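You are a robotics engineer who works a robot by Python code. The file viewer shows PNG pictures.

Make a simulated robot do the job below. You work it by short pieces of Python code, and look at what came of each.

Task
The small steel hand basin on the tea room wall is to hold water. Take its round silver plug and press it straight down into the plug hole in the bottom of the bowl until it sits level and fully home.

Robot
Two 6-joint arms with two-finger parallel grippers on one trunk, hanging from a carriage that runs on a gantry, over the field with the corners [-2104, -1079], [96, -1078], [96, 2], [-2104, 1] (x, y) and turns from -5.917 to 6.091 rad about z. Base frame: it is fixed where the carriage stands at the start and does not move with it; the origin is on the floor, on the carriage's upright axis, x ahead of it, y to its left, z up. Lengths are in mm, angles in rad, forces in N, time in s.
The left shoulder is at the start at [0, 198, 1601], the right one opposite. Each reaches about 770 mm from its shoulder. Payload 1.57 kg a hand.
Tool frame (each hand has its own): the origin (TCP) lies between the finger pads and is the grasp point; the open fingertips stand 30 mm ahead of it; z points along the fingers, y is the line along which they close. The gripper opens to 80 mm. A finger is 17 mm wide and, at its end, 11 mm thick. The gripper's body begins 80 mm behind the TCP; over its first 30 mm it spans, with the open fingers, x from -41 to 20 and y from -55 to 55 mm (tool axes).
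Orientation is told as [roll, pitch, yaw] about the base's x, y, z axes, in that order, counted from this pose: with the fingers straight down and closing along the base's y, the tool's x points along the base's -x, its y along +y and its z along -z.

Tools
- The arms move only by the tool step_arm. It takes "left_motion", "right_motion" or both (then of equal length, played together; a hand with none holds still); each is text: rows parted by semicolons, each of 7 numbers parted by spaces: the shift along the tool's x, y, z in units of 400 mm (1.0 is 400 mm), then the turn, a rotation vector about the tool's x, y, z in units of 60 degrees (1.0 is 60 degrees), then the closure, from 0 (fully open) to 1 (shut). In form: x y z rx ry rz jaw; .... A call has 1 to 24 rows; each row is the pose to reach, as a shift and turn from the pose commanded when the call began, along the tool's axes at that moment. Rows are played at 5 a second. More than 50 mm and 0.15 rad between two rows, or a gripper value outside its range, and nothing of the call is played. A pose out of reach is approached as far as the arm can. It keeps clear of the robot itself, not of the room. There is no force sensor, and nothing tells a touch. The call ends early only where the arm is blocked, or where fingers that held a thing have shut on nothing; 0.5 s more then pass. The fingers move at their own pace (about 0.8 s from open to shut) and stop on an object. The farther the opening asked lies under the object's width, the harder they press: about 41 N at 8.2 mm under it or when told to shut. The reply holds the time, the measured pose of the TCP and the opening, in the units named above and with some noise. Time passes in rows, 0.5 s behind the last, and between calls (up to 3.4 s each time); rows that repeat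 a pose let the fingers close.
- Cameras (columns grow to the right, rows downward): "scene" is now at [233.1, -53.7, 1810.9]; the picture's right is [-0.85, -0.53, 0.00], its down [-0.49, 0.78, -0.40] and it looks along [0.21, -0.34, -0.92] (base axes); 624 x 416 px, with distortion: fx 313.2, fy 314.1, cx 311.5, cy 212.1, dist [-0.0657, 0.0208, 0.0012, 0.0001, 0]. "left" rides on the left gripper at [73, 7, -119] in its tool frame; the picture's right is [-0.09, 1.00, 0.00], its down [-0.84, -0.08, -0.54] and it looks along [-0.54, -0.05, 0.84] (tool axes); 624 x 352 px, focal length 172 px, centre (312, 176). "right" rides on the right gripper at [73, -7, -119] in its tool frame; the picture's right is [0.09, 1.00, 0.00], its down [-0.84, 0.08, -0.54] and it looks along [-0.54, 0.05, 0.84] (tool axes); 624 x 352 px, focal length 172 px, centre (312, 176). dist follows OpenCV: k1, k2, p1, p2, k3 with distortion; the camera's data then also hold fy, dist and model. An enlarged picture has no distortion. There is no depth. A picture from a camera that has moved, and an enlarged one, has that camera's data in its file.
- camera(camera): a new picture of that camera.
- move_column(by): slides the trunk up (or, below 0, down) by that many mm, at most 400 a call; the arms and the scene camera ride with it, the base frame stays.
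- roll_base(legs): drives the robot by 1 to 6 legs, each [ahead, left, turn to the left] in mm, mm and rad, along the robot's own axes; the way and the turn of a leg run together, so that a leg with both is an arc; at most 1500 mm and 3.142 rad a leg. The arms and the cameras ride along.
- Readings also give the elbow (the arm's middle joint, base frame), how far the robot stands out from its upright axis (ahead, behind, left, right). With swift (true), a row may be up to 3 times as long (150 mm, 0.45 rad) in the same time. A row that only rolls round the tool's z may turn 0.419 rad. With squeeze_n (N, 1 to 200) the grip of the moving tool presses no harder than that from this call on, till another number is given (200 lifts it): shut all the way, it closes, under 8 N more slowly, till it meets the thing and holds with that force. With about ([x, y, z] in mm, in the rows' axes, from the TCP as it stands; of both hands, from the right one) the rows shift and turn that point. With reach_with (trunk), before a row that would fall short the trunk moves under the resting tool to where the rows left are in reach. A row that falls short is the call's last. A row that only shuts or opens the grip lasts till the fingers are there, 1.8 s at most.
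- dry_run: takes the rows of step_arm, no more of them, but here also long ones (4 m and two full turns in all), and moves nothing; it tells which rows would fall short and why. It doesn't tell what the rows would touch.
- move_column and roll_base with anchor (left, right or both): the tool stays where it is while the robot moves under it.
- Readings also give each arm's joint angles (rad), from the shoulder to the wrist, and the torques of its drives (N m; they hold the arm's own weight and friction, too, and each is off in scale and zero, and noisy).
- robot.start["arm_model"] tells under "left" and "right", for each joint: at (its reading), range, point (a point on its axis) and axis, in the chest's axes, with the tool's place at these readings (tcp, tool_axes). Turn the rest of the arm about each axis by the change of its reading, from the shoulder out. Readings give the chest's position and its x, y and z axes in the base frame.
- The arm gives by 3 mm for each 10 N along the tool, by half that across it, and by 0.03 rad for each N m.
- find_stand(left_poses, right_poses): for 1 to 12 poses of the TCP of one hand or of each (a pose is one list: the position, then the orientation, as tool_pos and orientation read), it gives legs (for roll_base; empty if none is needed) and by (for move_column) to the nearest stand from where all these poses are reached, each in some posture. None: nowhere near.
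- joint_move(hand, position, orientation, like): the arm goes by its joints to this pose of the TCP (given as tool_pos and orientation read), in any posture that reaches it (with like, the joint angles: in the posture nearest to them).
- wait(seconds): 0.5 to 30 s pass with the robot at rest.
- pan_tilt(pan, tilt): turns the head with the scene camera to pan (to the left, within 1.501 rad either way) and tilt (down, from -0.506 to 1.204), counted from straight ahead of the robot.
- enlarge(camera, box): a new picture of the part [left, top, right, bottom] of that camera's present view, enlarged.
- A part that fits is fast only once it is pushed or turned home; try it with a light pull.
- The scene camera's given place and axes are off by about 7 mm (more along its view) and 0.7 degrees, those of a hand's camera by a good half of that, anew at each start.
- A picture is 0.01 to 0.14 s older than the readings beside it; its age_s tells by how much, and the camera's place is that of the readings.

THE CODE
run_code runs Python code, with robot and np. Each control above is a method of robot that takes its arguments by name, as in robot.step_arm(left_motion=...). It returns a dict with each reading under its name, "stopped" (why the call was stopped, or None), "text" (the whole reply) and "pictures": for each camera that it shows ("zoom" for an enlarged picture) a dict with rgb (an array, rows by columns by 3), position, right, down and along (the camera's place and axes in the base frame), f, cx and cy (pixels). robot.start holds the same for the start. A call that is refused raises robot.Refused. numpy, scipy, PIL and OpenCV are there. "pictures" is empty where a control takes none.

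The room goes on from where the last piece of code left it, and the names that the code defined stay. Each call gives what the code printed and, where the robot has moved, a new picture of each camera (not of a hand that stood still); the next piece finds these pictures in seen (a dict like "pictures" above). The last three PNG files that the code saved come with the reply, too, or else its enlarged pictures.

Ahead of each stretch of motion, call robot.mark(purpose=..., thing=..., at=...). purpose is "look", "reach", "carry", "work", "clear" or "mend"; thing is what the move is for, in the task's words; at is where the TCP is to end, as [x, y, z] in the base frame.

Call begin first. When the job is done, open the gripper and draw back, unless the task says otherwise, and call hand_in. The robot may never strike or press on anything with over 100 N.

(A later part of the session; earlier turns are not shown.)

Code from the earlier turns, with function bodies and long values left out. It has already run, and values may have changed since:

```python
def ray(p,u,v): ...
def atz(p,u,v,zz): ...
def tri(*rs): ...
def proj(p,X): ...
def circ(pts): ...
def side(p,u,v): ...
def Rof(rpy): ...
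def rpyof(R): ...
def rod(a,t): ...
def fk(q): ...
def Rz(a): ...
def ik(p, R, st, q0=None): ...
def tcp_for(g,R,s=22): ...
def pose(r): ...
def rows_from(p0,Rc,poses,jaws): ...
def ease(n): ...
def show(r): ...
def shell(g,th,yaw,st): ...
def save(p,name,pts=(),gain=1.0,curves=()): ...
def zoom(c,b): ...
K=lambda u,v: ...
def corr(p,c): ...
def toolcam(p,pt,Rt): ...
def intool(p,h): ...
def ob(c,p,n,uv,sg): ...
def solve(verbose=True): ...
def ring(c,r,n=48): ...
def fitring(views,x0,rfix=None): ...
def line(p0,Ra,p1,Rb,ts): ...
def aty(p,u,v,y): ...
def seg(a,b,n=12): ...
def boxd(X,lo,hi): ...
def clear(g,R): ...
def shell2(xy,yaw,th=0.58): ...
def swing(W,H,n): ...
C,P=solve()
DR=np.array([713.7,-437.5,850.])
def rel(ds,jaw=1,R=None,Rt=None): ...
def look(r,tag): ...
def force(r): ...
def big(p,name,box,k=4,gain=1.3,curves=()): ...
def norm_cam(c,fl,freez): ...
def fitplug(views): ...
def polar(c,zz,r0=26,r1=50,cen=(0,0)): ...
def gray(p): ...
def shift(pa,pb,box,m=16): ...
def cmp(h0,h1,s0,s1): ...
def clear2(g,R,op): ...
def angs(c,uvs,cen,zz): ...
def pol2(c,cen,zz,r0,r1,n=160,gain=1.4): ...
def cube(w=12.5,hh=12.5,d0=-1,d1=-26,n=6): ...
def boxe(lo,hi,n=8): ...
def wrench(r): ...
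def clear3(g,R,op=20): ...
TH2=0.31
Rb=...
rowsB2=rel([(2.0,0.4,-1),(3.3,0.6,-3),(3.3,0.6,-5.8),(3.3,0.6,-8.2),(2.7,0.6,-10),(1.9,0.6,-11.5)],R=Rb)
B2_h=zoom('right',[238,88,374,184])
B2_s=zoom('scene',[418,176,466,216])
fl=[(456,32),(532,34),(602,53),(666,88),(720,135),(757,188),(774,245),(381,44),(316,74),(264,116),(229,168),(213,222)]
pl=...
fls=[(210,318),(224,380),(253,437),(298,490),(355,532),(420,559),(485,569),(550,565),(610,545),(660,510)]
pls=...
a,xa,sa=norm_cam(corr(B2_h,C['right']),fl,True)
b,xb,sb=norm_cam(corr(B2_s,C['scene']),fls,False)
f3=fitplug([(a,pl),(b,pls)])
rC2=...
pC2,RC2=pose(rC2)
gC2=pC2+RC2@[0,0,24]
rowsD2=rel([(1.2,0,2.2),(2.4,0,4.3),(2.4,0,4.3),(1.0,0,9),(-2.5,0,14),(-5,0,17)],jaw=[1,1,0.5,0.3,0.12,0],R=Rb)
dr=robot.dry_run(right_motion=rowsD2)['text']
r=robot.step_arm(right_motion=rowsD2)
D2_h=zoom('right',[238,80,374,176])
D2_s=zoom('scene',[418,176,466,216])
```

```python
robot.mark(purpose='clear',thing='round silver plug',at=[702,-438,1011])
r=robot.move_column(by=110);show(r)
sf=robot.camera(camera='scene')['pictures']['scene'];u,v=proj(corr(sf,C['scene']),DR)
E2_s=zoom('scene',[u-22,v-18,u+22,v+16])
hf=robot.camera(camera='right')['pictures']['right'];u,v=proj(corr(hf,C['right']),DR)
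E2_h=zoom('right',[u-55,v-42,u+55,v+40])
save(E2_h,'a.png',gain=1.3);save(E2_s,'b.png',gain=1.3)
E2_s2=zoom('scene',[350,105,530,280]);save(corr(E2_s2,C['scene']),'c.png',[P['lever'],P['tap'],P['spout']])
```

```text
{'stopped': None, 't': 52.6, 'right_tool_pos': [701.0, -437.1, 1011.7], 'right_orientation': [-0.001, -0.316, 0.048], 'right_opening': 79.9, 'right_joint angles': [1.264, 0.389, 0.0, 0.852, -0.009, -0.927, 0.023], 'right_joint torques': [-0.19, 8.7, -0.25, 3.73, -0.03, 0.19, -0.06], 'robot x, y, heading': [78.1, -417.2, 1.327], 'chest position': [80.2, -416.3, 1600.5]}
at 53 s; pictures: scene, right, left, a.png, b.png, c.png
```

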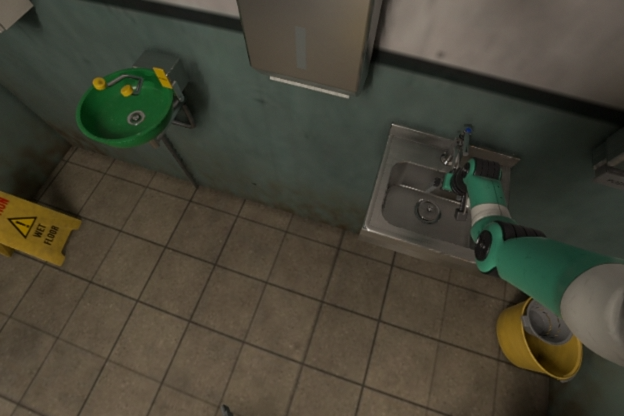

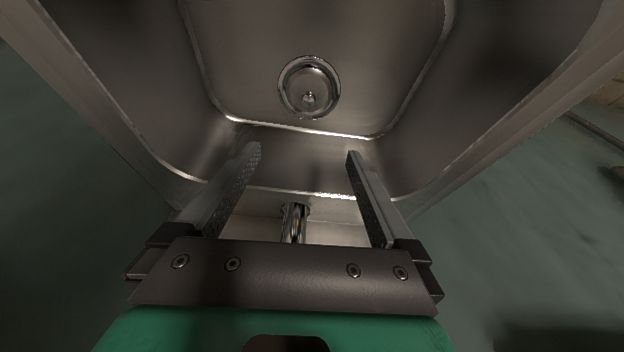

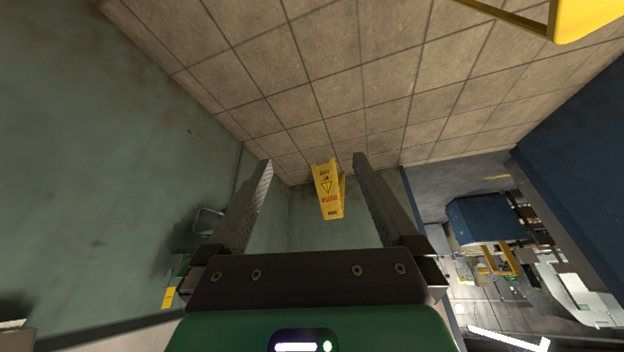

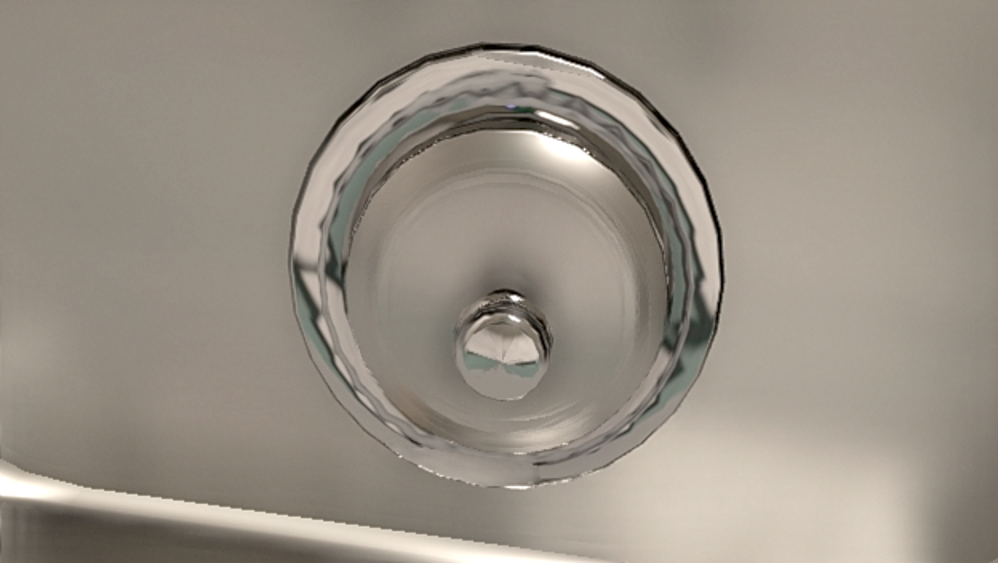

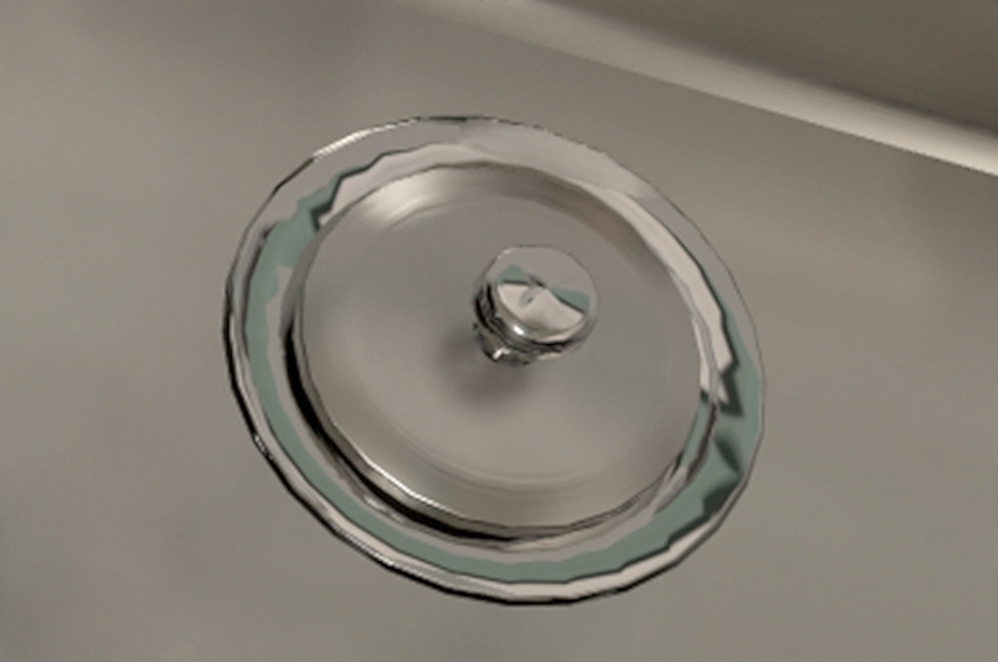

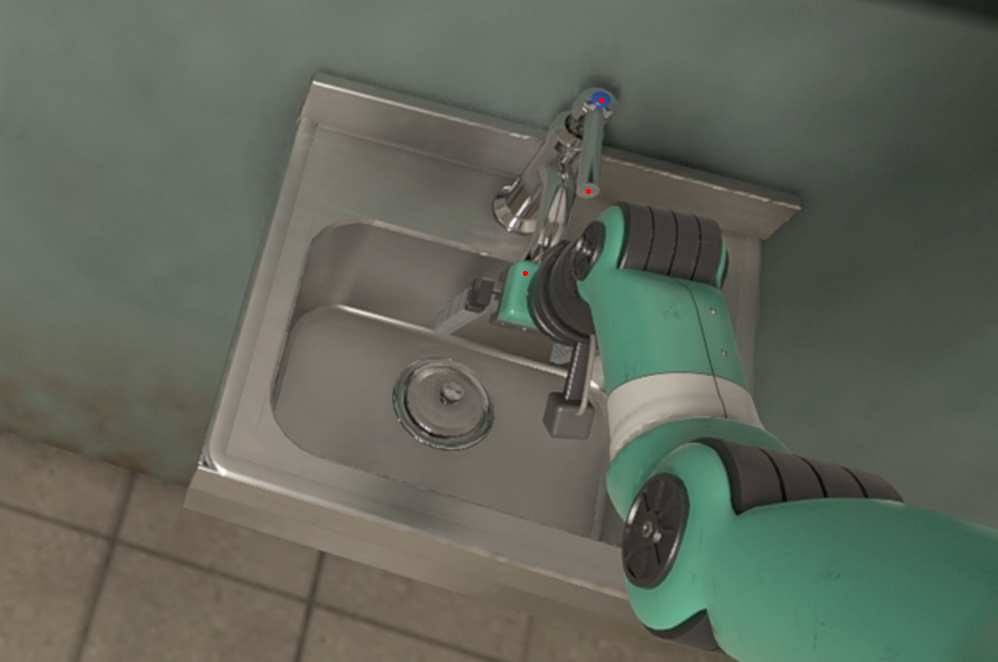

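```python
fl=[(481,42),(533,43),(584,58),(635,88),(678,130),(706,180),(722,232),(724,282),(428,54),(378,80),(337,119),(307,165),(291,215),(288,265)]
pl=[(487,129),(535,130),(580,147),(620,178),(648,218),(664,262),(666,308),(657,352),(636,392),(605,424),(565,446),(520,455),(478,450),(438,436),(400,410),(368,365),(348,320),(346,270),(357,220),(385,178),(435,143)]
fls=[(222,325),(230,385),(256,445),(298,502),(352,550),(415,584),(482,603),(548,605),(612,594),(670,567),(718,522)]
pls=[(470,163),(530,169),(590,198),(645,245),(683,298),(702,355),(701,412),(680,463),(640,502),(585,524),(525,529),(465,517),(405,488),(352,443),(317,388),(301,328),(305,270),(330,218),(370,185),(415,168)]
a,xa,sa=norm_cam(corr(E2_h,C['right']),fl,True);b,xb,sb=norm_cam(corr(E2_s,C['scene']),fls,False)
print(xa,sa,xb,sb,fitplug([(a,pl),(b,pls)]))
```

```text
[ 714.883 -436.321  850.225] 0.08156042014118267 [ 713.951 -437.482  849.   ] 0.14371248387202623 (array([0.86, 0.02, 3.93]), array([ 1.32, -1.61]), np.float64(34.1), np.float64(0.47))
at 53 s; pictures: none, as the robot has not moved
```

Request:
hand_in()

```text
Handed in.
```

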